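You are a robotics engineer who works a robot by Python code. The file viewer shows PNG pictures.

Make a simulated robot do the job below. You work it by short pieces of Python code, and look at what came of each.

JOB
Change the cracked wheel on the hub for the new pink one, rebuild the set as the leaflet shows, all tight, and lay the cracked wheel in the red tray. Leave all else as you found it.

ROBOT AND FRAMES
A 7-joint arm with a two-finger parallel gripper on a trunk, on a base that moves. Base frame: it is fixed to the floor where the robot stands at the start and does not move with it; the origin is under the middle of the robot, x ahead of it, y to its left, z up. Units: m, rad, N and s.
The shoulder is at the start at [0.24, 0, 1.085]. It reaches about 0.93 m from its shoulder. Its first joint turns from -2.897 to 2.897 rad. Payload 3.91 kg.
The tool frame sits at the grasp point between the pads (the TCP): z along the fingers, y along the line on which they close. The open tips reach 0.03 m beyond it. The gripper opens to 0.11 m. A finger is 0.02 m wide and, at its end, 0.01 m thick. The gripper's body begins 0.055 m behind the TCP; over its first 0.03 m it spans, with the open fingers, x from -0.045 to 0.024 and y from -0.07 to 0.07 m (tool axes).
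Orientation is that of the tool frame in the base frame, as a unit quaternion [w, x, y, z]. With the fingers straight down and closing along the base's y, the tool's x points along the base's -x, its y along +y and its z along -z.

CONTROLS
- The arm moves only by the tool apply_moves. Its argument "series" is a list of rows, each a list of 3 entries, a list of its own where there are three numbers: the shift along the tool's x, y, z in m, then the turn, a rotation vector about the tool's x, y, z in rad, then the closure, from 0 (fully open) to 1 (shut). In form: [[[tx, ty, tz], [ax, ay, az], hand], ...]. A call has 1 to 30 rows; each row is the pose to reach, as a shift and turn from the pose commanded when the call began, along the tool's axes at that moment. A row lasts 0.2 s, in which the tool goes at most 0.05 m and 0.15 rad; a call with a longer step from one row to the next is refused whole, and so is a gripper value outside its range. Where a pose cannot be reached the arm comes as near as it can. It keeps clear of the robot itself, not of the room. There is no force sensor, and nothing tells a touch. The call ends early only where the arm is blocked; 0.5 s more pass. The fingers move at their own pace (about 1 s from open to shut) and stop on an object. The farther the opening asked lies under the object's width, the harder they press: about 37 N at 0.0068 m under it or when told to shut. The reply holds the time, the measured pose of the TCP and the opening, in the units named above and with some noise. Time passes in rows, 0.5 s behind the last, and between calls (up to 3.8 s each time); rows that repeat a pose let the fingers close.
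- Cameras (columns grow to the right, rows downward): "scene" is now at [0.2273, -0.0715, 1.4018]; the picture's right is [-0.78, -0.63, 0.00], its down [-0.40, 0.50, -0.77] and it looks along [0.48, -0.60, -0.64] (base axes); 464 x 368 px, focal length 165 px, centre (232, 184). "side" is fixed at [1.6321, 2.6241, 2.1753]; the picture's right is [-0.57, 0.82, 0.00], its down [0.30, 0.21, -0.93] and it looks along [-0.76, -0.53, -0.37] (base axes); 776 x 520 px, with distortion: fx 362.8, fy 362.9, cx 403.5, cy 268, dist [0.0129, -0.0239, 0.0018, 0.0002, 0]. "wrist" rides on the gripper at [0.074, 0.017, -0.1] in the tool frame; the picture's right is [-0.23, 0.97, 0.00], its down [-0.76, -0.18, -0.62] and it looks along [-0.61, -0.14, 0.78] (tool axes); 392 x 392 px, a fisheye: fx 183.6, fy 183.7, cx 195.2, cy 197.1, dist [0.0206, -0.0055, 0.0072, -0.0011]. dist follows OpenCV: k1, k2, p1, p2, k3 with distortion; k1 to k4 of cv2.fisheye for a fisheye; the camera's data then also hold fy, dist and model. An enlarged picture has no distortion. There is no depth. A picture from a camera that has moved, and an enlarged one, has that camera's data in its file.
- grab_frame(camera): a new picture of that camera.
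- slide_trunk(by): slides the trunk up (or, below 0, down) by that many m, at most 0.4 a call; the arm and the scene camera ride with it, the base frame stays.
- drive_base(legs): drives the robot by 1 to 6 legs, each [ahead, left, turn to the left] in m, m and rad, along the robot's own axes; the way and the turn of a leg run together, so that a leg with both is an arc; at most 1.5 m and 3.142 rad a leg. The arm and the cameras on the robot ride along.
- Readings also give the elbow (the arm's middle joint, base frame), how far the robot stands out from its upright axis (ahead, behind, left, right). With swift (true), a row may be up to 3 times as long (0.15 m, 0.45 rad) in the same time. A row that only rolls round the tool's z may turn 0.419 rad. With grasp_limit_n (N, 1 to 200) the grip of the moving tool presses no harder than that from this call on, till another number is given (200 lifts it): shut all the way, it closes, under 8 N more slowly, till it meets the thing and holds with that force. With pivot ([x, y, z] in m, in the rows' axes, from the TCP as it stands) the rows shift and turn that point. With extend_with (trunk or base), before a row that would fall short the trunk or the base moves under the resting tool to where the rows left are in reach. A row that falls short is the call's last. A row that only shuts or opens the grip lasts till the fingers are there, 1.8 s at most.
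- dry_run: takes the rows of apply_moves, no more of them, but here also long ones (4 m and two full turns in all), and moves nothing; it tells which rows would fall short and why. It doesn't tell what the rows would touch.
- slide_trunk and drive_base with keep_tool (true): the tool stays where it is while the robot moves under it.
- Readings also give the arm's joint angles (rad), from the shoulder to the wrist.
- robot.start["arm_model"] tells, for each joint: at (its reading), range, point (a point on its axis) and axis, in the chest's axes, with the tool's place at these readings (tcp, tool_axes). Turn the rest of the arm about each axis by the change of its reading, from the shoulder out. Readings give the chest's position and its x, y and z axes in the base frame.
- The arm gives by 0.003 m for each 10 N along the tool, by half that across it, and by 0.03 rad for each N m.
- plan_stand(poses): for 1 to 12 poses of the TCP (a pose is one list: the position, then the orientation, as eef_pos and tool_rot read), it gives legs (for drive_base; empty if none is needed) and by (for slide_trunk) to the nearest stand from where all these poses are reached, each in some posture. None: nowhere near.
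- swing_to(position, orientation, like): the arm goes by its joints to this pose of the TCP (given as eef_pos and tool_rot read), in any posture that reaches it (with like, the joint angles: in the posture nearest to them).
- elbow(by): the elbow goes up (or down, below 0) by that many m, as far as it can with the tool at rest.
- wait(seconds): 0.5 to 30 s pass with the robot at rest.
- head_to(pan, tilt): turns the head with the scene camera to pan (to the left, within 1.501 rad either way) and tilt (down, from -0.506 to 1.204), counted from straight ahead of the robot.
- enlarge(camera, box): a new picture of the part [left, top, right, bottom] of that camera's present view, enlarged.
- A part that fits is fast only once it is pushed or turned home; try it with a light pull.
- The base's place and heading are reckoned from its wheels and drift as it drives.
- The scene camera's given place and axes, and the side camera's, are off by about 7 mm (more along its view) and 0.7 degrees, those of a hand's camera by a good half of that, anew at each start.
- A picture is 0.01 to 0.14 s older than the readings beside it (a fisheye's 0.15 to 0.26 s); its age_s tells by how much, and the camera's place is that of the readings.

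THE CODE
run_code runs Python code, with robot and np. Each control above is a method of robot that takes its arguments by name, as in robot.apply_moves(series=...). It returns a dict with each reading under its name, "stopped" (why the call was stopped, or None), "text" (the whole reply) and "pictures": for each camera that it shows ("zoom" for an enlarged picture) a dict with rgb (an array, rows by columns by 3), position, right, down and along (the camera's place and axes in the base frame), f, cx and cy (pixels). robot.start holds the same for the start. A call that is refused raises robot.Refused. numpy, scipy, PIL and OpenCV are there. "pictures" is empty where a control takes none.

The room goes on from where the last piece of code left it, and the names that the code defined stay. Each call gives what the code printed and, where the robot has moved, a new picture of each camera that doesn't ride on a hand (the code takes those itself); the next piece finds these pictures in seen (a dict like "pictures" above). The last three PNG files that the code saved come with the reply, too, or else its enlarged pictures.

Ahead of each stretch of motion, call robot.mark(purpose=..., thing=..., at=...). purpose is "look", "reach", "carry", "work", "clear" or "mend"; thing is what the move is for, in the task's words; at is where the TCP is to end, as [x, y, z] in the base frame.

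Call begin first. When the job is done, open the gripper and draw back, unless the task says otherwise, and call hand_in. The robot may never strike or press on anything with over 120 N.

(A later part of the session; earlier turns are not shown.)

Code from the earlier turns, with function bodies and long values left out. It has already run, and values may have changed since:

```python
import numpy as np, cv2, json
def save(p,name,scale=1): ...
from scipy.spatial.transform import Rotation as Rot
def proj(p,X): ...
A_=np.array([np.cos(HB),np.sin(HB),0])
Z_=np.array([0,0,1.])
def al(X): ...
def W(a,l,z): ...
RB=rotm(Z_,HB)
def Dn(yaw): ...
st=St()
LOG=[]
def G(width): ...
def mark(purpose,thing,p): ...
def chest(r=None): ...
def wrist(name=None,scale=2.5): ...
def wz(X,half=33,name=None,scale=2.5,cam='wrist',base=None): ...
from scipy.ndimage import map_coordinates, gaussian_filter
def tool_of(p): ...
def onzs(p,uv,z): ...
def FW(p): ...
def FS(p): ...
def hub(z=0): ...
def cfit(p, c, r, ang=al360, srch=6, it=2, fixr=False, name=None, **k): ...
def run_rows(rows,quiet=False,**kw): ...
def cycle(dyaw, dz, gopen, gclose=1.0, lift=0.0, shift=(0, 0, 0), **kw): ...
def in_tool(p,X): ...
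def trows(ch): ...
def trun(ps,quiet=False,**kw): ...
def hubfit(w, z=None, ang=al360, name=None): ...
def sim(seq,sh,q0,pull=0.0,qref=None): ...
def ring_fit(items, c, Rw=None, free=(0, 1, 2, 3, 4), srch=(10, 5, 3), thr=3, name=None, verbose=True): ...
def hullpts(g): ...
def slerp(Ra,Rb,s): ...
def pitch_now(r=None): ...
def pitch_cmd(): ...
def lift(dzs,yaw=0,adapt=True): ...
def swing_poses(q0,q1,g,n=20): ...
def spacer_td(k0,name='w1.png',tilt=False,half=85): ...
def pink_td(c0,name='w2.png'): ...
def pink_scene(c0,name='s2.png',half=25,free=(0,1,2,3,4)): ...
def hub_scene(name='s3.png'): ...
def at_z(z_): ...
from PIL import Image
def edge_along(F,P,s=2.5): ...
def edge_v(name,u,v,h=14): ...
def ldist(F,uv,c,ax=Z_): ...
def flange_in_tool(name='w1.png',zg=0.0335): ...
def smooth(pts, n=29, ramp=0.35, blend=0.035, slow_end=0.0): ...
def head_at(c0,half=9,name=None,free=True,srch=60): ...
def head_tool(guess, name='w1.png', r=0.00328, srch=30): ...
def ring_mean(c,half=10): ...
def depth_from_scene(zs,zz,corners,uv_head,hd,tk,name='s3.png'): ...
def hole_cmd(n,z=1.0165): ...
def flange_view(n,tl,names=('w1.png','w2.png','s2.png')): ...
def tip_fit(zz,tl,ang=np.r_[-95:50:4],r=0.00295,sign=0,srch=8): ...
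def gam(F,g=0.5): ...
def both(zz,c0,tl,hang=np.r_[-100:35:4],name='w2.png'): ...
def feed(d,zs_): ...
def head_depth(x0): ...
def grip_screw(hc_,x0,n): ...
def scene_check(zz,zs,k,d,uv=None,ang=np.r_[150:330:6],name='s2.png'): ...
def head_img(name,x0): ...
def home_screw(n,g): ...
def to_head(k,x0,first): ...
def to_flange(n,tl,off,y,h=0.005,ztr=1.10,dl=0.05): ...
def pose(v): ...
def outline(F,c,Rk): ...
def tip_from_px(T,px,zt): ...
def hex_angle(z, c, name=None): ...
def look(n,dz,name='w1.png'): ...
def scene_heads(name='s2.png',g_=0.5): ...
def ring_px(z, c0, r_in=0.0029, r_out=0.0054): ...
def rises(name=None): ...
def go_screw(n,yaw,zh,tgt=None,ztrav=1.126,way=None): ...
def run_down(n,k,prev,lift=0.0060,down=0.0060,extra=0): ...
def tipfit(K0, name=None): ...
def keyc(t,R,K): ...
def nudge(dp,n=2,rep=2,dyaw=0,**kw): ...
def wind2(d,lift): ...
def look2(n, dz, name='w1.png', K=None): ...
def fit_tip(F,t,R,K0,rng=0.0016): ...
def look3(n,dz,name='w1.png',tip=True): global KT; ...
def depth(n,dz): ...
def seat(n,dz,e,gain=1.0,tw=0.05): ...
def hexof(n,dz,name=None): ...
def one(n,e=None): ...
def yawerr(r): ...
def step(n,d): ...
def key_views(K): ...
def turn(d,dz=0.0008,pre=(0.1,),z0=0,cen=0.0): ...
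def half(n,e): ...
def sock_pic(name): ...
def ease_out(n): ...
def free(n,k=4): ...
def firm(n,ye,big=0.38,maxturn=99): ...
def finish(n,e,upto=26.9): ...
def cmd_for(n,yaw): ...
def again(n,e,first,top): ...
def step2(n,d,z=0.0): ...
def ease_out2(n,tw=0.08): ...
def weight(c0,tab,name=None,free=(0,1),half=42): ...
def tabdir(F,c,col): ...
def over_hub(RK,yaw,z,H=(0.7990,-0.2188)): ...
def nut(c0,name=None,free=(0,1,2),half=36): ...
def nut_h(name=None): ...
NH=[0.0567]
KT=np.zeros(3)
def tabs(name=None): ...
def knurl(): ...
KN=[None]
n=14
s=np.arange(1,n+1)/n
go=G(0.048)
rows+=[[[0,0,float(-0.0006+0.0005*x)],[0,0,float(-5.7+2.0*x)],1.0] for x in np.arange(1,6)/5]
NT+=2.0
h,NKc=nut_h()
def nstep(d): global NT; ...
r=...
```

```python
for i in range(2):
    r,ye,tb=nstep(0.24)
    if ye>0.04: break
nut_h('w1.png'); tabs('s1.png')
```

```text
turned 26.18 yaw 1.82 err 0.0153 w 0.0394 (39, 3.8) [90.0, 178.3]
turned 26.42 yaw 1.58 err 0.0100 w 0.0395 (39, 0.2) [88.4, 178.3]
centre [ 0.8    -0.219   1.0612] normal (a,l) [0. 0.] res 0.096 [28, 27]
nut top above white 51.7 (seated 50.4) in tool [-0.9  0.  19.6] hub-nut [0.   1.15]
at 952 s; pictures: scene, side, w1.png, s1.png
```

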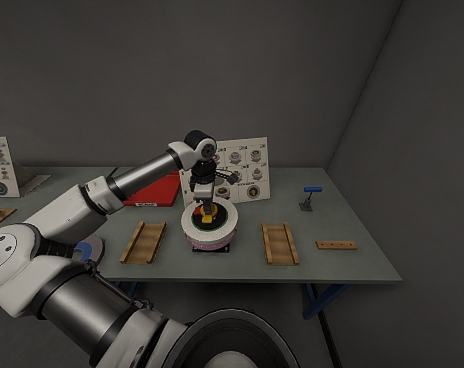

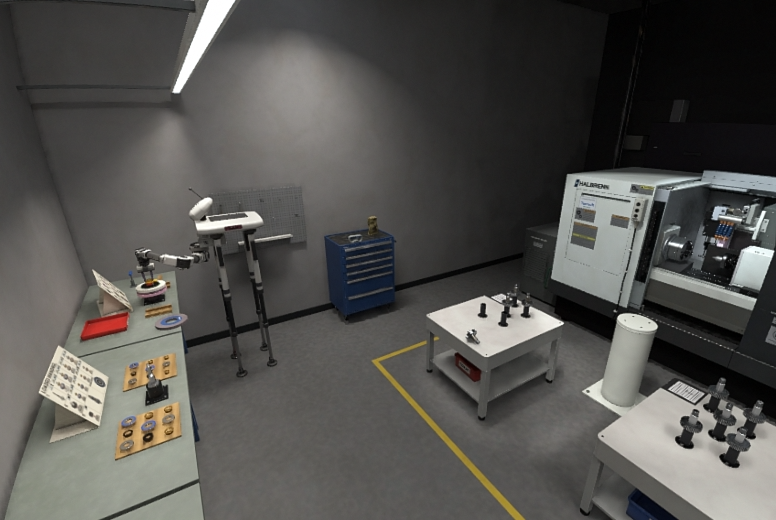

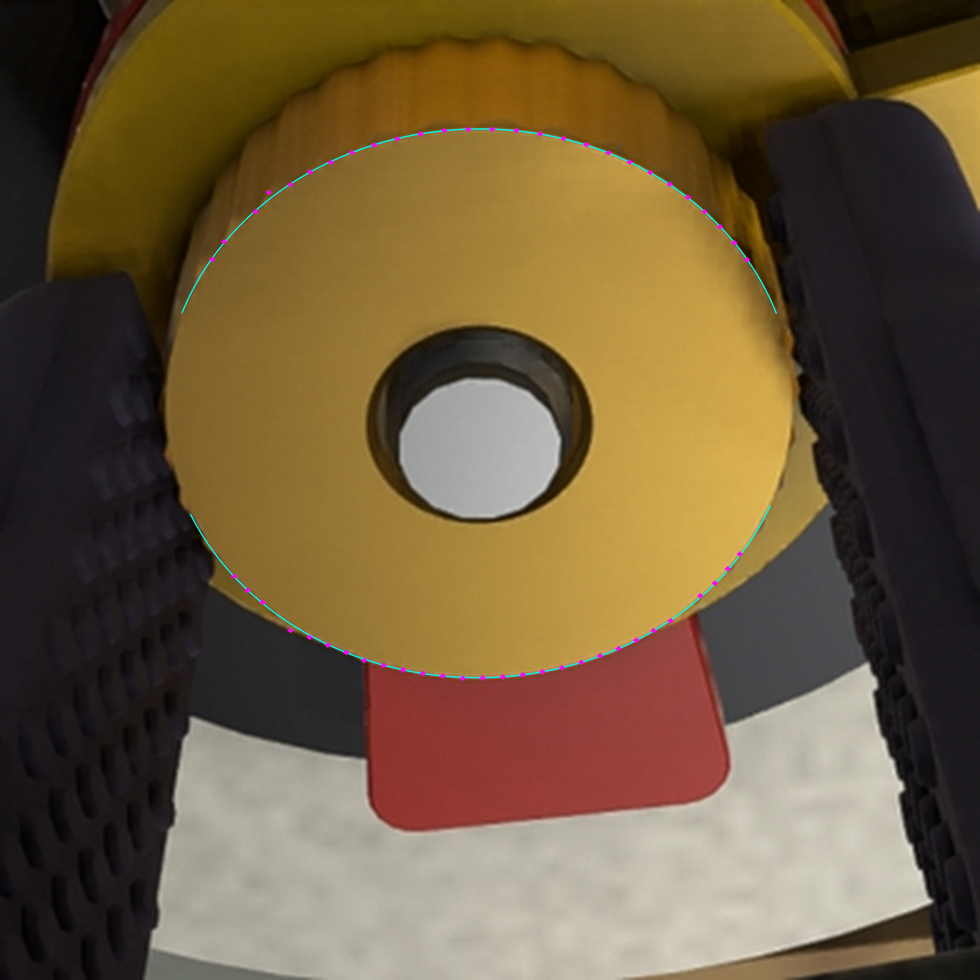

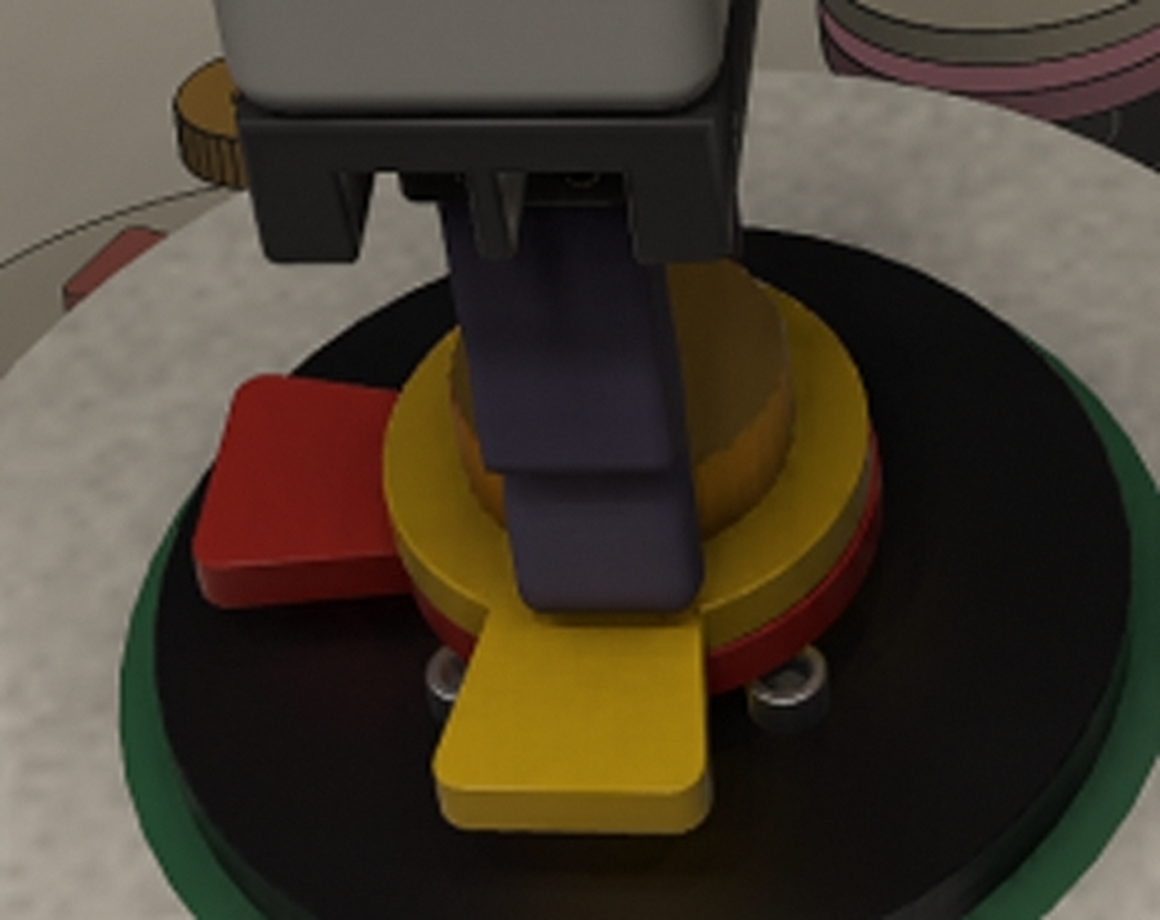

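```python
for i,(p,R,r) in enumerate(LOG[:27]):
    if 'tool_rot' not in r: continue
    Rm=Rot.from_quat(np.roll(r['tool_rot'],-1)).as_matrix(); rv=Rot.from_matrix(Rm@R.T).as_rotvec()
    print(i,'t %.1f'%r['time'],np.round(al(p),4),'q7 %.3f'%r['joint angles'][6],'yawerr %.4f'%rv[2],'z err %.1f'%((r['eef_pos'][2]-p[2])*1000),'w %.4f'%r['gripper_width'])
print({k:v for k,v in robot.start.items() if k not in ('pictures','arm_model','text')})
```

```text
0 t 10.8 [ 0.803  -0.2273  1.125 ] q7 2.887 yawerr -0.0026 z err 0.9 w 0.0662
1 t 11.9 [ 0.7985 -0.2245  1.0757] q7 2.873 yawerr -0.0043 z err 1.6 w 0.0560
2 t 13.8 [ 0.798  -0.2224  1.0751] q7 2.875 yawerr -0.0026 z err 1.4 w 0.0390
3 t 17.2 [ 0.798  -0.2224  1.0766] q7 -2.740 yawerr 0.0029 z err 0.9 w 0.0390
4 t 24.9 [ 0.798  -0.2224  1.0781] q7 -2.747 yawerr 0.0001 z err 1.4 w 0.0391
5 t 32.6 [ 0.798  -0.2224  1.0796] q7 -2.758 yawerr 0.0029 z err 1.1 w 0.0391
6 t 40.3 [ 0.798  -0.2224  1.0811] q7 -2.745 yawerr 0.0001 z err 1.8 w 0.0390
7 t 48.3 [ 0.798  -0.2224  1.0827] q7 -2.754 yawerr 0.0001 z err 1.6 w 0.0394
8 t 56.0 [ 0.798  -0.2224  1.0843] q7 -2.751 yawerr 0.0029 z err 1.1 w 0.0392
9 t 63.9 [ 0.798  -0.2224  1.0859] q7 -2.752 yawerr 0.0001 z err 1.7 w 0.0392
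10 t 71.6 [ 0.798  -0.2224  1.0875] q7 -2.740 yawerr 0.0029 z err 0.8 w 0.0392
11 t 72.2 [ 0.798  -0.2224  1.0905] q7 -2.735 yawerr 0.0001 z err 0.8 w 0.0392
12 t 76.8 [ 0.6885 -0.65    0.9149] q7 -1.881 yawerr -0.0017 z err 1.9 w 0.0392
13 t 77.6 [ 0.6885 -0.65    0.9149] q7 -1.881 yawerr -0.0017 z err 2.0 w 0.0522
14 t 81.4 [ 0.7867 -0.2222  1.0995] q7 0.723 yawerr 0.0020 z err 0.5 w 0.1004
15 t 83.2 [ 0.7854 -0.2216  1.0664] q7 0.709 yawerr 0.0020 z err -1.0 w 0.0806
16 t 84.4 [ 0.7854 -0.2216  1.1064] q7 0.723 yawerr 0.0020 z err 1.3 w 0.0806
17 t 88.2 [ 0.843  -0.645   0.9058] q7 0.129 yawerr 0.0048 z err 4.3 w 0.0806
18 t 89.0 [ 0.843  -0.645   0.9058] q7 0.127 yawerr 0.0048 z err 4.0 w 0.0945
19 t 92.8 [ 0.7975 -0.2107  1.094 ] q7 2.334 yawerr -0.0017 z err 1.3 w 0.0954
20 t 94.6 [ 0.7976 -0.2122  1.0601] q7 2.318 yawerr -0.0017 z err 0.3 w 0.0800
21 t 99.7 [ 0.85   -0.752   0.9089] q7 1.761 yawerr -0.0017 z err 2.5 w 0.0799
22 t 100.5 [ 0.85   -0.752   0.9089] q7 1.761 yawerr -0.0017 z err 2.6 w 0.0939
23 t 104.6 [ 0.9573 -0.6584  1.0534] q7 0.524 yawerr 0.0020 z err 1.9 w 0.0499
24 t 106.9 [ 0.9596 -0.6505  0.971 ] q7 0.499 yawerr 0.0031 z err 2.4 w 0.0364
25 t 107.8 [ 0.9599 -0.6515  0.969 ] q7 0.503 yawerr 0.0031 z err 1.8 w 0.0172
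26 t 109.6 [ 0.9599 -0.6515  1.054 ] q7 0.531 yawerr 0.0031 z err 2.6 w 0.0172
{'stopped': None, 'time': 0.0, 'eef_pos': [0.2614, -0.4046, 1.1722], 'tool_rot': [-0.001, 0.0, 1.0, 0.0], 'gripper_width': 0.1102, 'joint angles': [0.49, 1.984, 1.084, 1.812, 1.025, 1.897, 0.644], 'elbow': [0.5074, -0.1815, 1.2464], 'trunk travel left (down, up)': [-0.6, 0.082], 'robot x, y, heading': [0.0016, 0.0009, -0.001], 'stands out': [0.58, 0.34, 0.34, 0.475], 'chest position': [0.1405, 0.0002, 1.0854], 'chest axes': [[1.0, 0.0, 0.0], [0.0, 1.0, 0.0], [0.0, 0.0, 1.0]], 'head pan, tilt': [-0.895, 0.689]}
at 952 s; pictures: none, as the robot has not moved
```

```python
def knurl_w():
    w=wrist(); t,R=tool_of(w); c,_=nut(t+R@NKc,None,half=40); z=wz(c,40); F=FW(z); img=np.log(F['rgb'].astype(float).mean(2)+10)
    cam=al(np.array(F['position'])-c); a0=np.arctan2(cam[1],cam[0]); a=a0+np.radians(np.arange(-50,50.1,0.5)); rr=[]
    for x in a:
        rs=np.arange(0.0185,0.0215,0.00005); P=c-Z_*0.0147+np.outer(rs,W(np.cos(x),np.sin(x),0)); q=proj(F,P); v=map_coordinates(gaussian_filter(img,0.0),[q[:,1]-.5,q[:,0]-.5],order=1)
        rr.append(rs[np.argmin(gaussian_filter(v,2))])
    rr=np.array(rr); rr=rr-gaussian_filter(rr,14); S={N:np.sum(rr*np.hanning(len(a))*np.exp(-1j*N*a)) for N in range(24,52)}
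    N=max(S,key=lambda k:abs(S[k])); return N,{k:round(float(np.degrees(-np.angle(S[k]))/k%(360/k)),1) for k in (36,38,39,40)}
NKc=nut_h()[1]; print(knurl_w())
z1=wz(hub(1.052),5,cam='scene')
r=run_rows([[[0,0,0],[0,0,0.3],1.0],[[0,0,0],[0,0,0.58],1.0]]); st.yaw-=0.58; NT+=0.58
NKc=nut_h('w1.png')[1]; print(yawerr(r),knurl_w(),tabs())
z2=wz(hub(1.052),5,cam='scene')
Image.fromarray(np.hstack([gam(z1,0.7)['rgb'][90:290,130:340],gam(z2,0.7)['rgb'][90:290,130:340]])).resize((1470,700),Image.LANCZOS).save('s1.png')
```

```text
centre [ 0.8    -0.219   1.0612] normal (a,l) [0. 0.] res 0.088 [27, 26]
nut top above white 51.7 (seated 50.4) in tool [-1.   0.  19.6] hub-nut [0.   1.13]
centre [ 0.8    -0.2189  1.0611] normal (a,l) [0. 0.] res 0.125 [28, 27]
(34, {36: 3.8, 38: 7.7, 39: 4.9, 40: 2.5})
t 952.4 stop None | alz [ 0.7993 -0.219   1.0803] yaw 1.015 err mm [0.1 0.5 1.7] rot [-0.001  0.002  0.015] w 0.0394 
   q [-1.278, 1.726, 1.306, 2.089, 1.3, 1.719, 1.278] elb [0.54 0.02 1.22] trunk [-0.672, 0.01]
centre [ 0.7989 -0.2195  1.0612] normal (a,l) [0. 0.] res 0.298 [27, 24]
nut top above white 51.8 (seated 50.4) in tool [ 0.1  0.1 19.4] hub-nut [0.75 1.05]
centre [ 0.7989 -0.2196  1.0612] normal (a,l) [0. 0.] res 0.27 [27, 25]
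0.014672412969873344 (35, {36: 9.4, 38: 1.7, 39: 7.3, 40: 3.7}) [(np.float64(69.4), np.float64(109.2)), (np.float64(159.4), np.float64(197.1))]
at 952 s; pictures: scene, side, w1.png, s1.png
```

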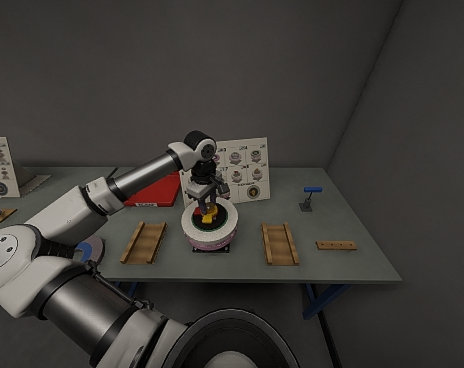

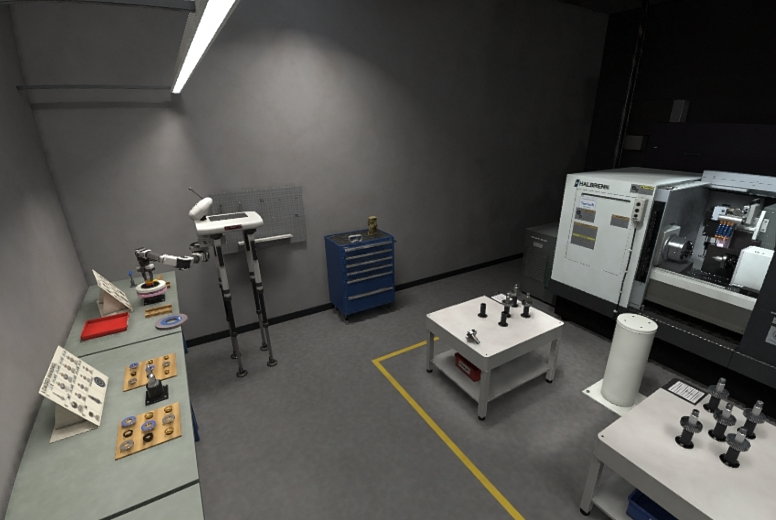

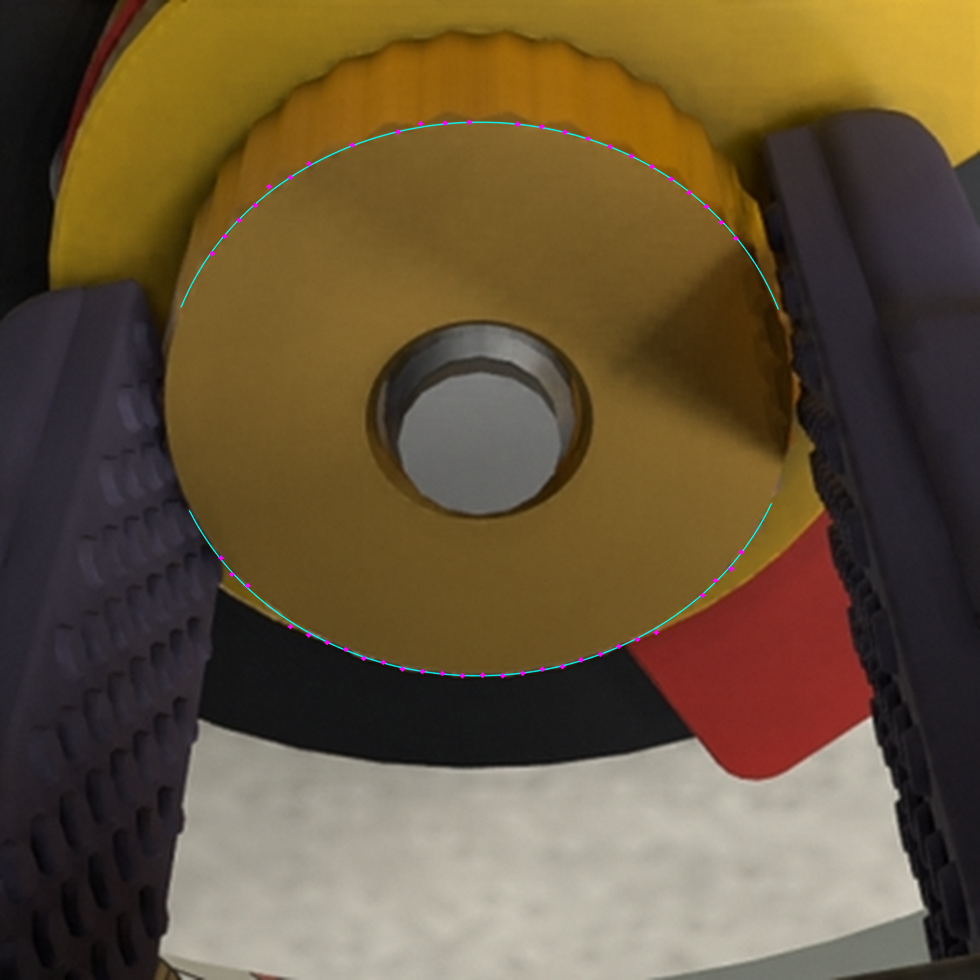

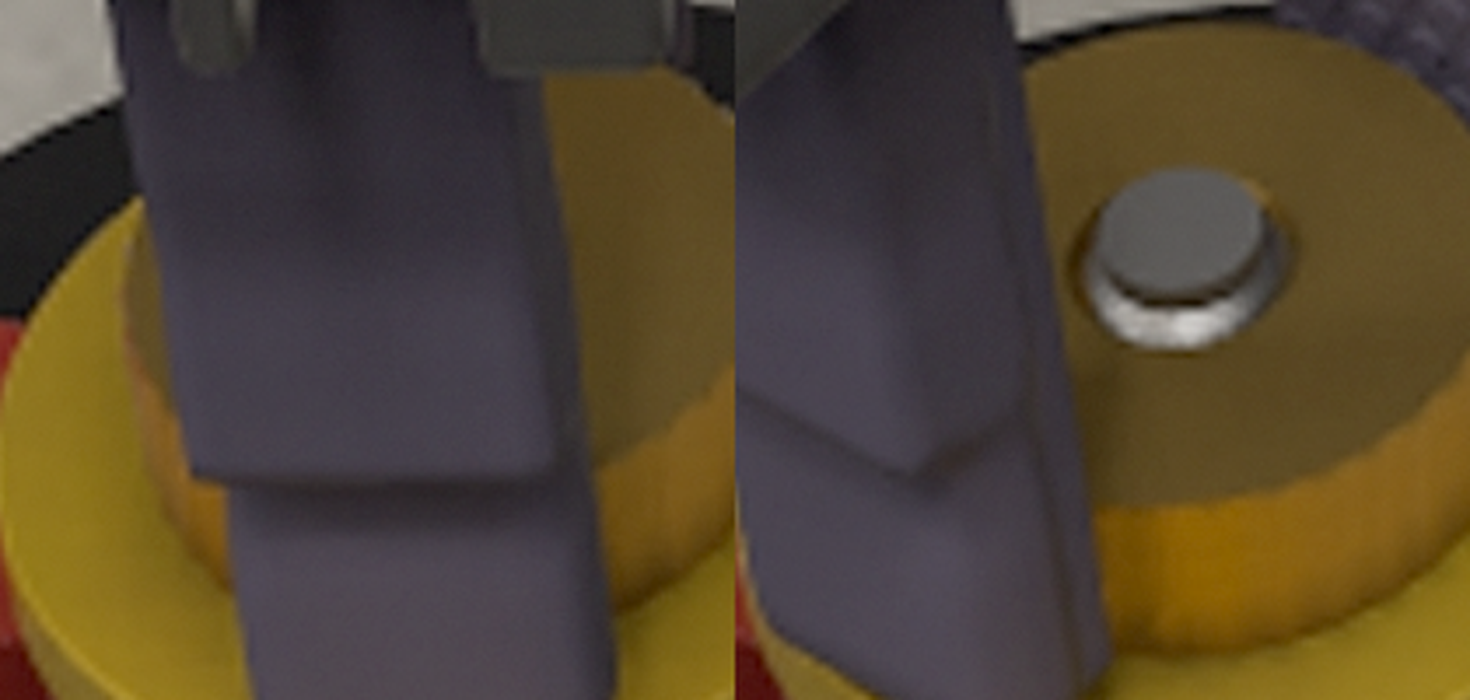

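```python
def knurl2(name=None):
    w=wrist(); t,R=tool_of(w); c,_=nut(t+R@NKc,None,half=40); z=wz(c,40); F=FW(z); img=gaussian_filter(np.log(F['rgb'].astype(float).mean(2)+10),0.6)
    cam=al(np.array(F['position'])-c); a0=np.arctan2(cam[1],cam[0]); da=np.radians(np.arange(-48,48.1,0.5)); rr=[]
    for x in a0+da:
        rs=np.arange(0.0185,0.0215,0.00003); P=c-Z_*0.0150+np.outer(rs,W(np.cos(x),np.sin(x),0)); q=proj(F,P); v=map_coordinates(img,[q[:,1]-.5,q[:,0]-.5],order=1)
        rr.append(rs[np.argmin(gaussian_filter(v,3))])
    rr=np.array(rr); rr=rr-gaussian_filter(rr,14); Ns=np.arange(28,44,0.1); S=np.array([np.sum(rr*np.hanning(len(da))*np.exp(-1j*N*da)) for N in Ns]); i=np.argmax(abs(S))
    S35=np.sum(rr*np.hanning(len(da))*np.exp(-1j*35*da)); loc=np.degrees(-np.angle(S35))/35
    print('N %.1f tooth at %.2f from the camera side, camera at %.2f -> world %.2f'%(Ns[i],loc,np.degrees(a0),loc+np.degrees(a0))); return loc+np.degrees(a0)
a1=knurl2()
r=run_rows([[[0,0,0],[0,0,0.1],1.0]]); st.yaw-=0.1; NT+=0.1
a2=knurl2(); print('nut turned %.1f deg of 5.7'%(-((a2-a1+7.5)%10.29-7.5)),yawerr(r))
```

```text
centre [ 0.7989 -0.2195  1.0612] normal (a,l) [0. 0.] res 0.283 [27, 25]
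N 34.2 tooth at 4.26 from the camera side, camera at -134.74 -> world -130.47
t 953.0 stop None | alz [ 0.7994 -0.2186  1.0803] yaw 0.906 err mm [0.3 0.9 1.7] rot [-0.002  0.003  0.006] w 0.0393 
   q [-1.272, 1.716, 1.3, 2.087, 1.306, 1.731, 1.384] elb [0.54 0.02 1.22] trunk [-0.672, 0.01]
centre [ 0.7999 -0.2186  1.0611] normal (a,l) [0. 0.] res 0.453 [26, 24]
N 34.4 tooth at -0.34 from the camera side, camera at -140.93 -> world -141.27
nut turned 0.5 deg of 5.7 0.0064198862953260905
at 953 s; pictures: scene, side, 2619_zoom.png, 2624_zoom.png, 2626_zoom.png
```

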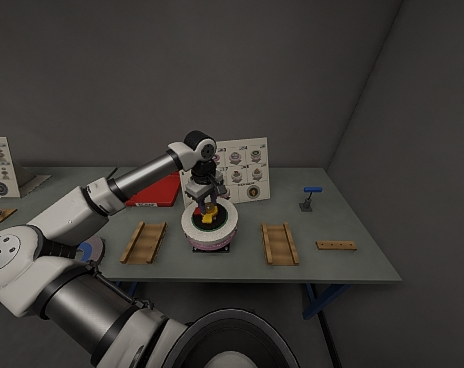

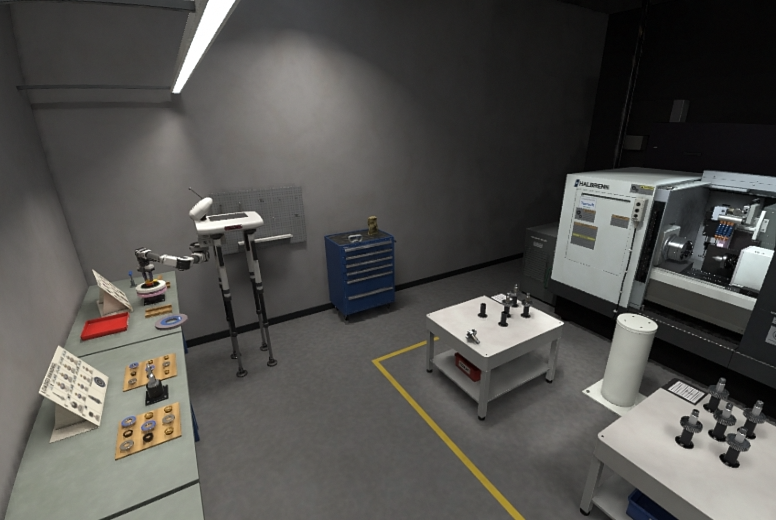

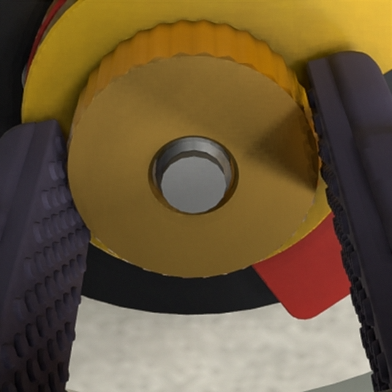

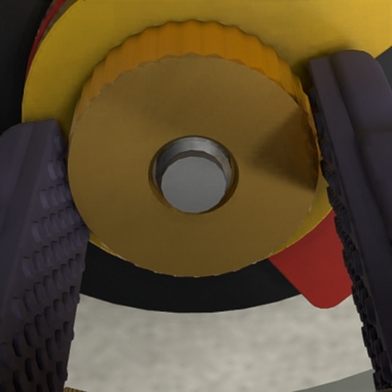

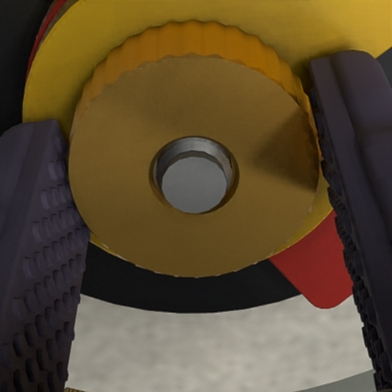

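```python
import inspect
print(al(st.p),st.yaw,st.g)
print(st.last['text'] if 'text' in st.last else st.last)
ps=robot.grab_frame(camera='scene')['pictures']['scene']; save(ps,'a.png',2.5)
pd=robot.grab_frame(camera='side')['pictures']['side']; save(pd,'b.png',1.5)
w=wrist('c.png')
print(ps['position'],al(ps['position']),al(ps['along']))
```

```text
[ 0.7991 -0.2195  1.0786] 0.9000000000000005 1.0
time: 953.0
eef_pos: [0.6517, -0.512, 1.0803]
tool_rot: [-0.002, -0.251, 0.968, 0.0]
gripper_width: 0.0393
joint angles: [-1.272, 1.716, 1.3, 2.087, 1.306, 1.731, 1.384]
elbow: [0.5114, -0.1885, 1.2193]
joints allow a turn about the tool's z of: [1.571, -2.443]
trunk travel left (down, up): [-0.672, 0.01]
robot x, y, heading: [0.0346, -0.3446, -0.394]
stands out: [0.693, 0.34, 0.398, 0.34]
chest position: [0.1636, -0.3998, 1.1568]
chest axes: [[0.9236, -0.3834, 0.0002], [0.3834, 0.9236, -0.0001], [-0.0001, 0.0002, 1.0]]
head pan, tilt: [0.002, 0.7]
[ 0.2745 -0.4466  1.473 ] [ 0.4264 -0.3049  1.473 ] [ 0.765   0.005  -0.6441]
at 953 s; pictures: a.png, b.png, c.png
```

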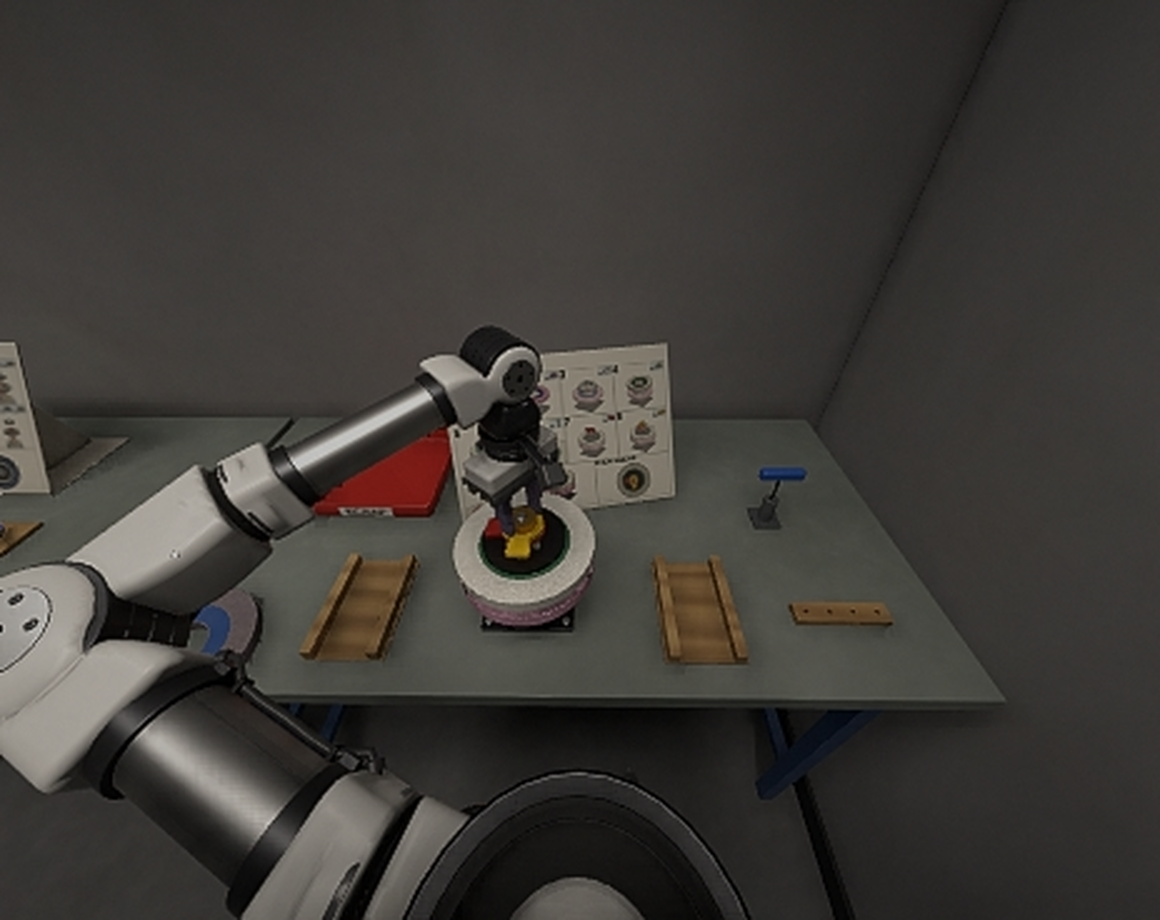

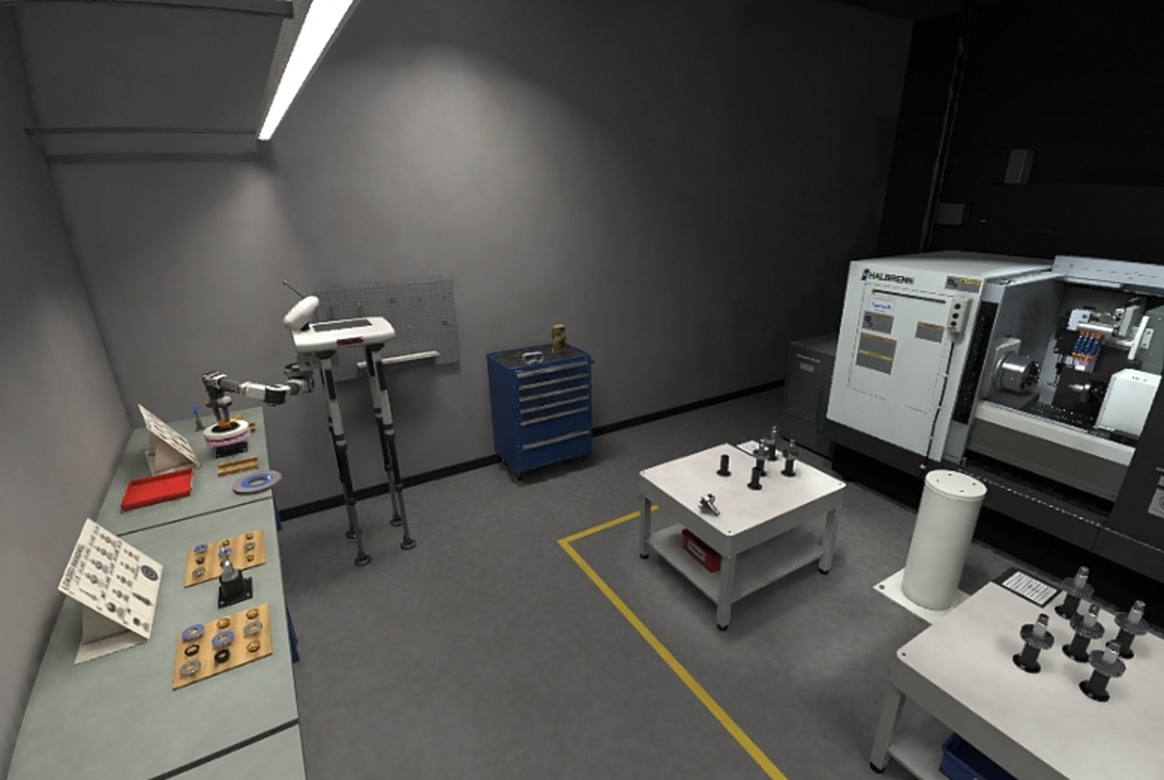

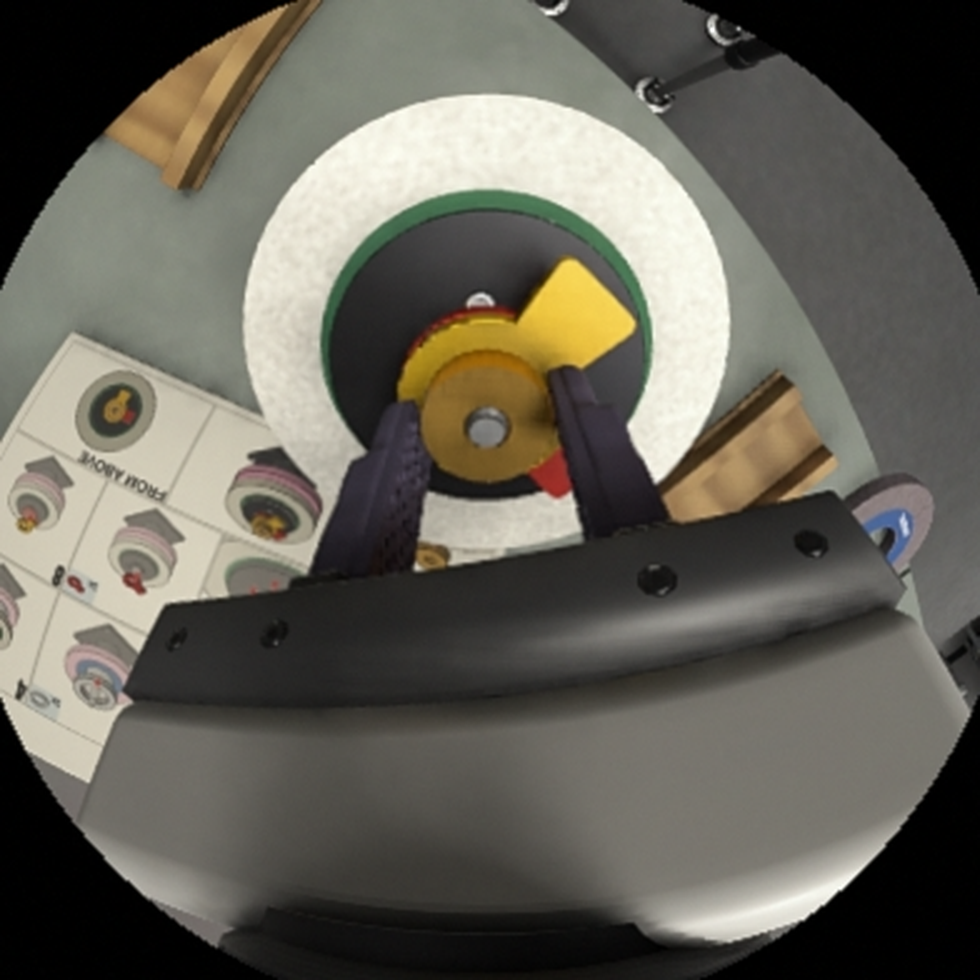

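```python
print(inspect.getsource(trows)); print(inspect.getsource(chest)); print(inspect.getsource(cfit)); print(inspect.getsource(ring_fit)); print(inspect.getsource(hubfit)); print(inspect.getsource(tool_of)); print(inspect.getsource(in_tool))
print(robot.start['arm_model'])
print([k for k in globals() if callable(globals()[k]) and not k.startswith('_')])
def quat(R):
    q=Rot.from_matrix(R).as_quat(); return [float(q[3]),float(q[0]),float(q[1]),float(q[2])]
yw=0.8; u=np.array([-np.sin(yw),np.cos(yw)])
pk=W(0.690+0.069*u[0],0.279+0.069*u[1],0.908); pl=W(1.09+0.069*u[0],0.105+0.069*u[1],0.912)
print(robot.plan_stand(poses=[list(map(float,p))+quat(Dn(yw)) for p in [pk,pl,pl+Z_*0.08]]))
```

```text
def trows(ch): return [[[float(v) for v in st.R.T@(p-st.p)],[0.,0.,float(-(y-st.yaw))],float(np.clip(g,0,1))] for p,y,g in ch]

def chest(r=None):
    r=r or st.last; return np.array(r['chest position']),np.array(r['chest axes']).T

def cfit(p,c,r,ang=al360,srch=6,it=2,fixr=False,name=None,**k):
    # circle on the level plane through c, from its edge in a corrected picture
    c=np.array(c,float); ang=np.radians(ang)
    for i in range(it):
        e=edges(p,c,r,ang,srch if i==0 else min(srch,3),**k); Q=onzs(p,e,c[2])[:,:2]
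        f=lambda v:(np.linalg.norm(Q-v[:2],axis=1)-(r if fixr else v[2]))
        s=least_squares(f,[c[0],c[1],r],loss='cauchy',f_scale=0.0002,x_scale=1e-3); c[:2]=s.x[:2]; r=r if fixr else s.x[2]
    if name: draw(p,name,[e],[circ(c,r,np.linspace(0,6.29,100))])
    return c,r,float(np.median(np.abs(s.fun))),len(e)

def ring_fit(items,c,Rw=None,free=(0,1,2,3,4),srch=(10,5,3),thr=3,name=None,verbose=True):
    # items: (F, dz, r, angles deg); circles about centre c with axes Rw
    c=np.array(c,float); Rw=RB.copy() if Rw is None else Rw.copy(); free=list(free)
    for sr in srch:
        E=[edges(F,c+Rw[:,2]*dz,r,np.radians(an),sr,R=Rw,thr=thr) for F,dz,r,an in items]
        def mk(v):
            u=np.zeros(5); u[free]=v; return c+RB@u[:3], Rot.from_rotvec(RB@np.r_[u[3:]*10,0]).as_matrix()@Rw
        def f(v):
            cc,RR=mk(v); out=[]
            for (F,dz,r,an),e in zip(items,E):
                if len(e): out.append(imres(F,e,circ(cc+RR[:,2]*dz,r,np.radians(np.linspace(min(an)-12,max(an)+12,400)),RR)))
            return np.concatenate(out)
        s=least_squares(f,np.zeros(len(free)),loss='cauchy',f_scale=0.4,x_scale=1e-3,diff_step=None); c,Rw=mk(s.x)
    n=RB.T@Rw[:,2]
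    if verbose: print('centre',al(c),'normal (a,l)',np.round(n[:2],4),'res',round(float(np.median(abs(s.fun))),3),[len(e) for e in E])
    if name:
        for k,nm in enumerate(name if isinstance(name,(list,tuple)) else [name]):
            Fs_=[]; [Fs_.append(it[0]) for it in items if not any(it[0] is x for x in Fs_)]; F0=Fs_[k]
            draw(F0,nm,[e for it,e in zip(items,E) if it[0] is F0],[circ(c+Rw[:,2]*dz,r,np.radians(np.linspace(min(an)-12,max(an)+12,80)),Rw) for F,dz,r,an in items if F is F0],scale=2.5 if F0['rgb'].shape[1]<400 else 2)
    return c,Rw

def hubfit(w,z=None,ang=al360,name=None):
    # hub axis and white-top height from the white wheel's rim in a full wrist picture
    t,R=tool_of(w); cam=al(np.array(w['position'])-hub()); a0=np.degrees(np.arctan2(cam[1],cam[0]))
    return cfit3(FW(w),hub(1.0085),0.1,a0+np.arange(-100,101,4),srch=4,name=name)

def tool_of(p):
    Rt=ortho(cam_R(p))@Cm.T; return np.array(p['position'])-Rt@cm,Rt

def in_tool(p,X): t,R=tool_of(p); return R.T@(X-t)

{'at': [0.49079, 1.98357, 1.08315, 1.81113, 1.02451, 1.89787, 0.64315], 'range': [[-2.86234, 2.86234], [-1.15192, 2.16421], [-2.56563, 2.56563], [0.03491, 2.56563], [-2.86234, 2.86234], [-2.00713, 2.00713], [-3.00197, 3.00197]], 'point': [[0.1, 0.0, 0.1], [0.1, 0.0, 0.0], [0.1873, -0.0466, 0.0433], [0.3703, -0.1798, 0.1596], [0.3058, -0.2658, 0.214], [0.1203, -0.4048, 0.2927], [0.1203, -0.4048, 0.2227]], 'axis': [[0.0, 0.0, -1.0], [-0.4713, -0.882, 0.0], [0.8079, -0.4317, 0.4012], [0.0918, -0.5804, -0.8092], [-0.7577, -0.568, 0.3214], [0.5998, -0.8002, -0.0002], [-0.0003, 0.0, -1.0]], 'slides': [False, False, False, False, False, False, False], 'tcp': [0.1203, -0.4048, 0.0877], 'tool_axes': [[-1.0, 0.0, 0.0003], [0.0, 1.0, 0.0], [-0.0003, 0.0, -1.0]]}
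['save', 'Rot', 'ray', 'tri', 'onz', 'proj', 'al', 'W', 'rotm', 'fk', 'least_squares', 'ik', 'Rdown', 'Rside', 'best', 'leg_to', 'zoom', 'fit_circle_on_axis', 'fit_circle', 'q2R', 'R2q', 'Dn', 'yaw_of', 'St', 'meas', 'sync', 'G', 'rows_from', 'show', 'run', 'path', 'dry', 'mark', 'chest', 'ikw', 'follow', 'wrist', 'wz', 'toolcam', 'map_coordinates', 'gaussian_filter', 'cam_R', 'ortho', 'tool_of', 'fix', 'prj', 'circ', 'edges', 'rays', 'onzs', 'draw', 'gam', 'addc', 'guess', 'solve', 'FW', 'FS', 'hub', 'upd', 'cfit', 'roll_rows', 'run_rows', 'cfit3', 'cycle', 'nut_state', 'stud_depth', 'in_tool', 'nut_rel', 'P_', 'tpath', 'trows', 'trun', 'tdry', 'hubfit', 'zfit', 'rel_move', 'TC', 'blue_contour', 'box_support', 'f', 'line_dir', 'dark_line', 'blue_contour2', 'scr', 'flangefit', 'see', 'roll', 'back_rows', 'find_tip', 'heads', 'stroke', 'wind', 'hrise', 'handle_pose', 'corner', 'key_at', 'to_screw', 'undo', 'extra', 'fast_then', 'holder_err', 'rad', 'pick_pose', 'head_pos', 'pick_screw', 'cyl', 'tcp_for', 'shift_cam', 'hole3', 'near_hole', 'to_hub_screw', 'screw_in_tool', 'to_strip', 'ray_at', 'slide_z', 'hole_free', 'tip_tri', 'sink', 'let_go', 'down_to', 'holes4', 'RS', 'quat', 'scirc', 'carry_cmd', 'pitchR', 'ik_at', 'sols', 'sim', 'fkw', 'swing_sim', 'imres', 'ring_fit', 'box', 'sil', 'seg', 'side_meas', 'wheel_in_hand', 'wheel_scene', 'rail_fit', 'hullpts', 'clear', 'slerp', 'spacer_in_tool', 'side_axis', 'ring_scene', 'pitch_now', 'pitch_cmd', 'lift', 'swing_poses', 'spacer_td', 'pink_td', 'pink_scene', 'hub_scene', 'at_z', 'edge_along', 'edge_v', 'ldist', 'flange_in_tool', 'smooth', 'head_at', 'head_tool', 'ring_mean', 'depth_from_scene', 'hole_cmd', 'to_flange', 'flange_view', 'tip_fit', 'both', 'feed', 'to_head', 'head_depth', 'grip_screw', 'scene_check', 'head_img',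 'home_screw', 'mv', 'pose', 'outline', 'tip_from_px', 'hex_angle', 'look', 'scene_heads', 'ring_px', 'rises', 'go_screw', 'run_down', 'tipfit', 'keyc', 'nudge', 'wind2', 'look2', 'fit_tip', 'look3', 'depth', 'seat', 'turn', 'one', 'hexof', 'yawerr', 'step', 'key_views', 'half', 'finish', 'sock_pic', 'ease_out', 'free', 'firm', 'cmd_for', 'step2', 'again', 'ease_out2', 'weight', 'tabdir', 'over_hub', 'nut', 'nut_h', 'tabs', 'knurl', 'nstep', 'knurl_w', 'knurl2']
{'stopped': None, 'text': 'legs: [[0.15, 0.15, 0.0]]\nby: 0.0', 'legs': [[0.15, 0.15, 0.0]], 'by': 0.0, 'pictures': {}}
at 953 s; pictures: scene, side
```

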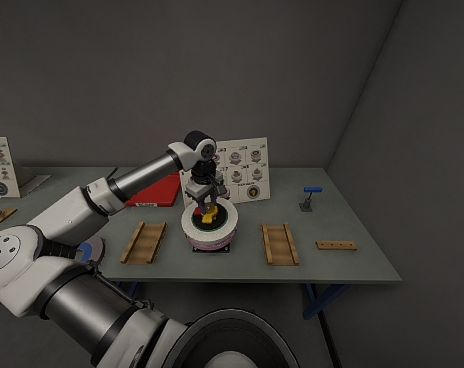

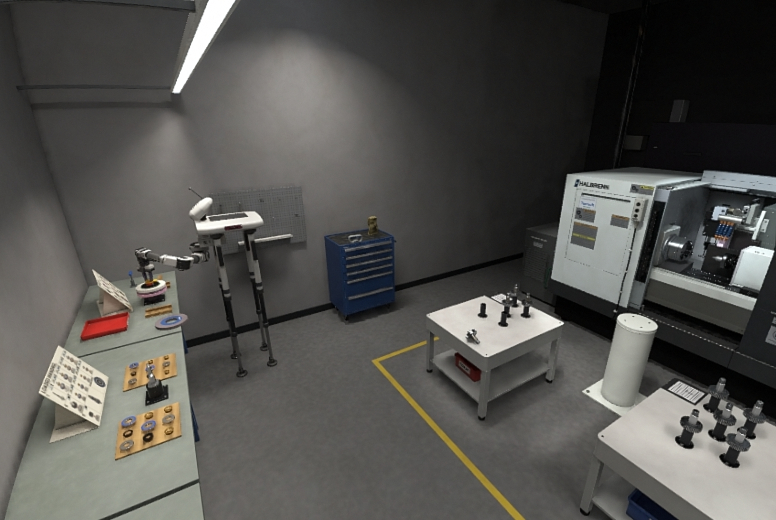

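```python
c,C=chest(); sh0=c+0.1*A_; print(al(sh0))
q0=st.last['joint angles']
for dl in [0.22,0.28,0.34]:
  for da in [0.0,0.03]:
    sh=sh0+W(da,dl,0); print('--- dl',dl,'da',da)
    seq=[('start',st.p+W(da,dl,0.05),Dn(0.9)),('above',pk+Z_*0.08,Dn(yw)),('pick',pk,Dn(yw)),('lift',pk+Z_*0.06,Dn(yw)),('over',pl+Z_*0.06,Dn(yw)),('place',pl,Dn(yw)),('up',pl+Z_*0.12,Dn(yw))]
    sim(seq,sh,q0)
```

```text
[ 0.4061 -0.3048  1.1568]
--- dl 0.22 da 0.0
start     [-1.27  1.78  1.21  2.03  1.22  1.79  1.4 ] margin 0.21 err 0.000 |q6| 1.79 elb [0.54 0.24 1.24]
above     [-1.99  1.48  1.41  1.9   1.61  1.76  2.44] margin 0.19 err 0.000 |q6| 1.76 elb [0.29 0.26 1.13]
pick      [-2.01  1.38  1.55  1.9   1.75  1.66  2.46] margin 0.30 err 0.000 |q6| 1.66 elb [0.29 0.25 1.09]
lift      [-2.    1.45  1.44  1.91  1.64  1.73  2.44] margin 0.28 err 0.000 |q6| 1.73 elb [0.29 0.26 1.12]
over      [-0.81  1.54  1.45  0.91  1.67  1.65  2.25] margin 0.28 err 0.000 |q6| 1.65 elb [0.68 0.15 1.15]
place     [-0.81  1.46  1.49  0.9   1.71  1.57  2.25] margin 0.44 err 0.000 |q6| 1.57 elb [0.68 0.15 1.12]
up        [-0.79  1.63  1.41  0.87  1.63  1.73  2.26] margin 0.28 err 0.000 |q6| 1.61 elb [0.68 0.15 1.18]
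--- dl 0.22 da 0.03
start     [-1.27  1.78  1.21  2.03  1.22  1.79  1.4 ] margin 0.21 err 0.000 |q6| 1.79 elb [0.57 0.24 1.24]
above     [-2.07  1.46  1.4   1.95  1.61  1.77  2.47] margin 0.18 err 0.000 |q6| 1.77 elb [0.3  0.25 1.12]
pick      [-2.09  1.36  1.54  1.95  1.76  1.67  2.49] margin 0.28 err 0.000 |q6| 1.67 elb [0.29 0.24 1.08]
lift      [-2.08  1.44  1.44  1.96  1.65  1.75  2.48] margin 0.26 err 0.000 |q6| 1.75 elb [0.29 0.24 1.11]
over      [-0.92  1.52  1.44  1.11  1.67  1.67  2.17] margin 0.26 err 0.000 |q6| 1.67 elb [0.68 0.18 1.14]
place     [-0.92  1.45  1.48  1.1   1.72  1.59  2.17] margin 0.42 err 0.000 |q6| 1.59 elb [0.68 0.18 1.11]
up        [-0.91  1.61  1.39  1.08  1.63  1.75  2.18] margin 0.26 err 0.000 |q6| 1.63 elb [0.68 0.18 1.18]
--- dl 0.28 da 0.0
start     [-1.27  1.78  1.21  2.03  1.22  1.79  1.4 ] margin 0.21 err 0.000 |q6| 1.79 elb [0.54 0.3  1.24]
above     [-2.01  1.47  1.41  2.08  1.58  1.76  2.28] margin 0.20 err 0.000 |q6| 1.76 elb [0.29 0.31 1.13]
pick      [-2.03  1.37  1.58  2.08  1.75  1.66  2.3 ] margin 0.29 err 0.000 |q6| 1.66 elb [0.28 0.31 1.09]
lift      [-2.02  1.45  1.45  2.09  1.62  1.73  2.28] margin 0.27 err 0.000 |q6| 1.73 elb [0.28 0.31 1.12]
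over      [-0.79  1.54  1.45  1.04  1.66  1.66  2.09] margin 0.28 err 0.000 |q6| 1.66 elb [0.68 0.21 1.15]
place     [-0.79  1.46  1.5   1.04  1.7   1.58  2.1 ] margin 0.43 err 0.000 |q6| 1.58 elb [0.68 0.21 1.12]
up        [-0.78  1.62  1.41  1.01  1.61  1.73  2.1 ] margin 0.27 err 0.000 |q6| 1.62 elb [0.69 0.2  1.18]
--- dl 0.28 da 0.03
start     [-1.27  1.78  1.21  2.03  1.22  1.79  1.4 ] margin 0.21 err 0.000 |q6| 1.79 elb [0.57 0.3  1.24]
above     [-2.09  1.45  1.4   2.14  1.58  1.78  2.31] margin 0.19 err 0.000 |q6| 1.78 elb [0.29 0.3  1.12]
pick      [-2.12  1.35  1.58  2.13  1.76  1.68  2.34] margin 0.27 err 0.000 |q6| 1.68 elb [0.28 0.29 1.08]
lift      [-2.1   1.43  1.45  2.14  1.63  1.75  2.32] margin 0.25 err 0.000 |q6| 1.75 elb [0.29 0.3  1.11]
over      [-0.89  1.52  1.44  1.22  1.66  1.67  2.02] margin 0.26 err 0.000 |q6| 1.67 elb [0.69 0.23 1.14]
place     [-0.89  1.44  1.5   1.22  1.72  1.59  2.03] margin 0.41 err 0.000 |q6| 1.59 elb [0.69 0.23 1.11]
up        [-0.88  1.6   1.39  1.19  1.61  1.75  2.03] margin 0.26 err 0.000 |q6| 1.63 elb [0.69 0.23 1.17]
--- dl 0.34 da 0.0
start     [-1.27  1.78  1.21  2.03  1.22  1.79  1.4 ] margin 0.21 err 0.000 |q6| 1.79 elb [0.54 0.36 1.24]
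above     [-2.    1.47  1.41  2.24  1.55  1.76  2.1 ] margin 0.22 err 0.000 |q6| 1.76 elb [0.29 0.38 1.13]
pick      [-2.03  1.38  1.61  2.24  1.75  1.66  2.13] margin 0.30 err 0.000 |q6| 1.66 elb [0.28 0.37 1.09]
lift      [-2.01  1.45  1.46  2.25  1.6   1.73  2.11] margin 0.28 err 0.000 |q6| 1.73 elb [0.29 0.37 1.12]
over      [-0.75  1.54  1.47  1.13  1.64  1.65  1.96] margin 0.28 err 0.000 |q6| 1.65 elb [0.69 0.25 1.15]
place     [-0.75  1.46  1.52  1.13  1.69  1.57  1.97] margin 0.43 err 0.000 |q6| 1.57 elb [0.69 0.25 1.12]
up        [-0.73  1.62  1.42  1.1   1.59  1.73  1.97] margin 0.28 err 0.000 |q6| 1.61 elb [0.7  0.25 1.18]
--- dl 0.34 da 0.03
start     [-1.27  1.78  1.21  2.03  1.22  1.79  1.4 ] margin 0.21 err 0.000 |q6| 1.79 elb [0.57 0.36 1.24]
above     [-2.09  1.45  1.4   2.3   1.55  1.78  2.14] margin 0.21 err 0.000 |q6| 1.78 elb [0.29 0.36 1.12]
pick      [-2.12  1.36  1.61  2.3   1.76  1.68  2.17] margin 0.26 err 0.000 |q6| 1.68 elb [0.28 0.35 1.08]
lift      [-2.1   1.43  1.46  2.31  1.6   1.75  2.15] margin 0.26 err 0.000 |q6| 1.75 elb [0.29 0.36 1.11]
over      [-0.84  1.52  1.45  1.3   1.65  1.67  1.89] margin 0.26 err 0.000 |q6| 1.67 elb [0.7  0.28 1.14]
place     [-0.84  1.45  1.51  1.29  1.71  1.59  1.89] margin 0.42 err 0.000 |q6| 1.59 elb [0.7  0.28 1.11]
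up        [-0.82  1.6   1.4   1.27  1.59  1.75  1.89] margin 0.26 err 0.000 |q6| 1.63 elb [0.71 0.28 1.17]
at 953 s; pictures: none, as the robot has not moved
```

```python
p0=st.p.copy(); mark('clear','brass nut',p0+Z_*0.05)
ps=[(p0,st.yaw,G(0.056)),(p0+Z_*0.012,st.yaw,G(0.062)),(p0+Z_*0.035,st.yaw,G(0.075)),(p0+Z_*0.05,st.yaw,G(0.085)),(p0+Z_*0.05,st.yaw,G(0.085))]
r=trun(ps)
w=wrist('c.png')
print(tabs('a.png'))
z=wz(hub(1.0),40,'b.png',cam='scene')
```

```text
t 954.6 stop None | alz [ 0.7977 -0.22    1.1303] yaw 0.896 err mm [-1.4 -0.4  1.7] rot [ 0.     0.003 -0.004] w 0.0852 
   q [-1.271, 1.813, 1.227, 2.026, 1.196, 1.763, 1.415] elb [0.54 0.02 1.26] trunk [-0.672, 0.01]
[(np.float64(75.5), np.float64(108.3)), (np.float64(159.4), np.float64(197.3))]
at 955 s; pictures: scene, side, c.png, a.png, b.png
```

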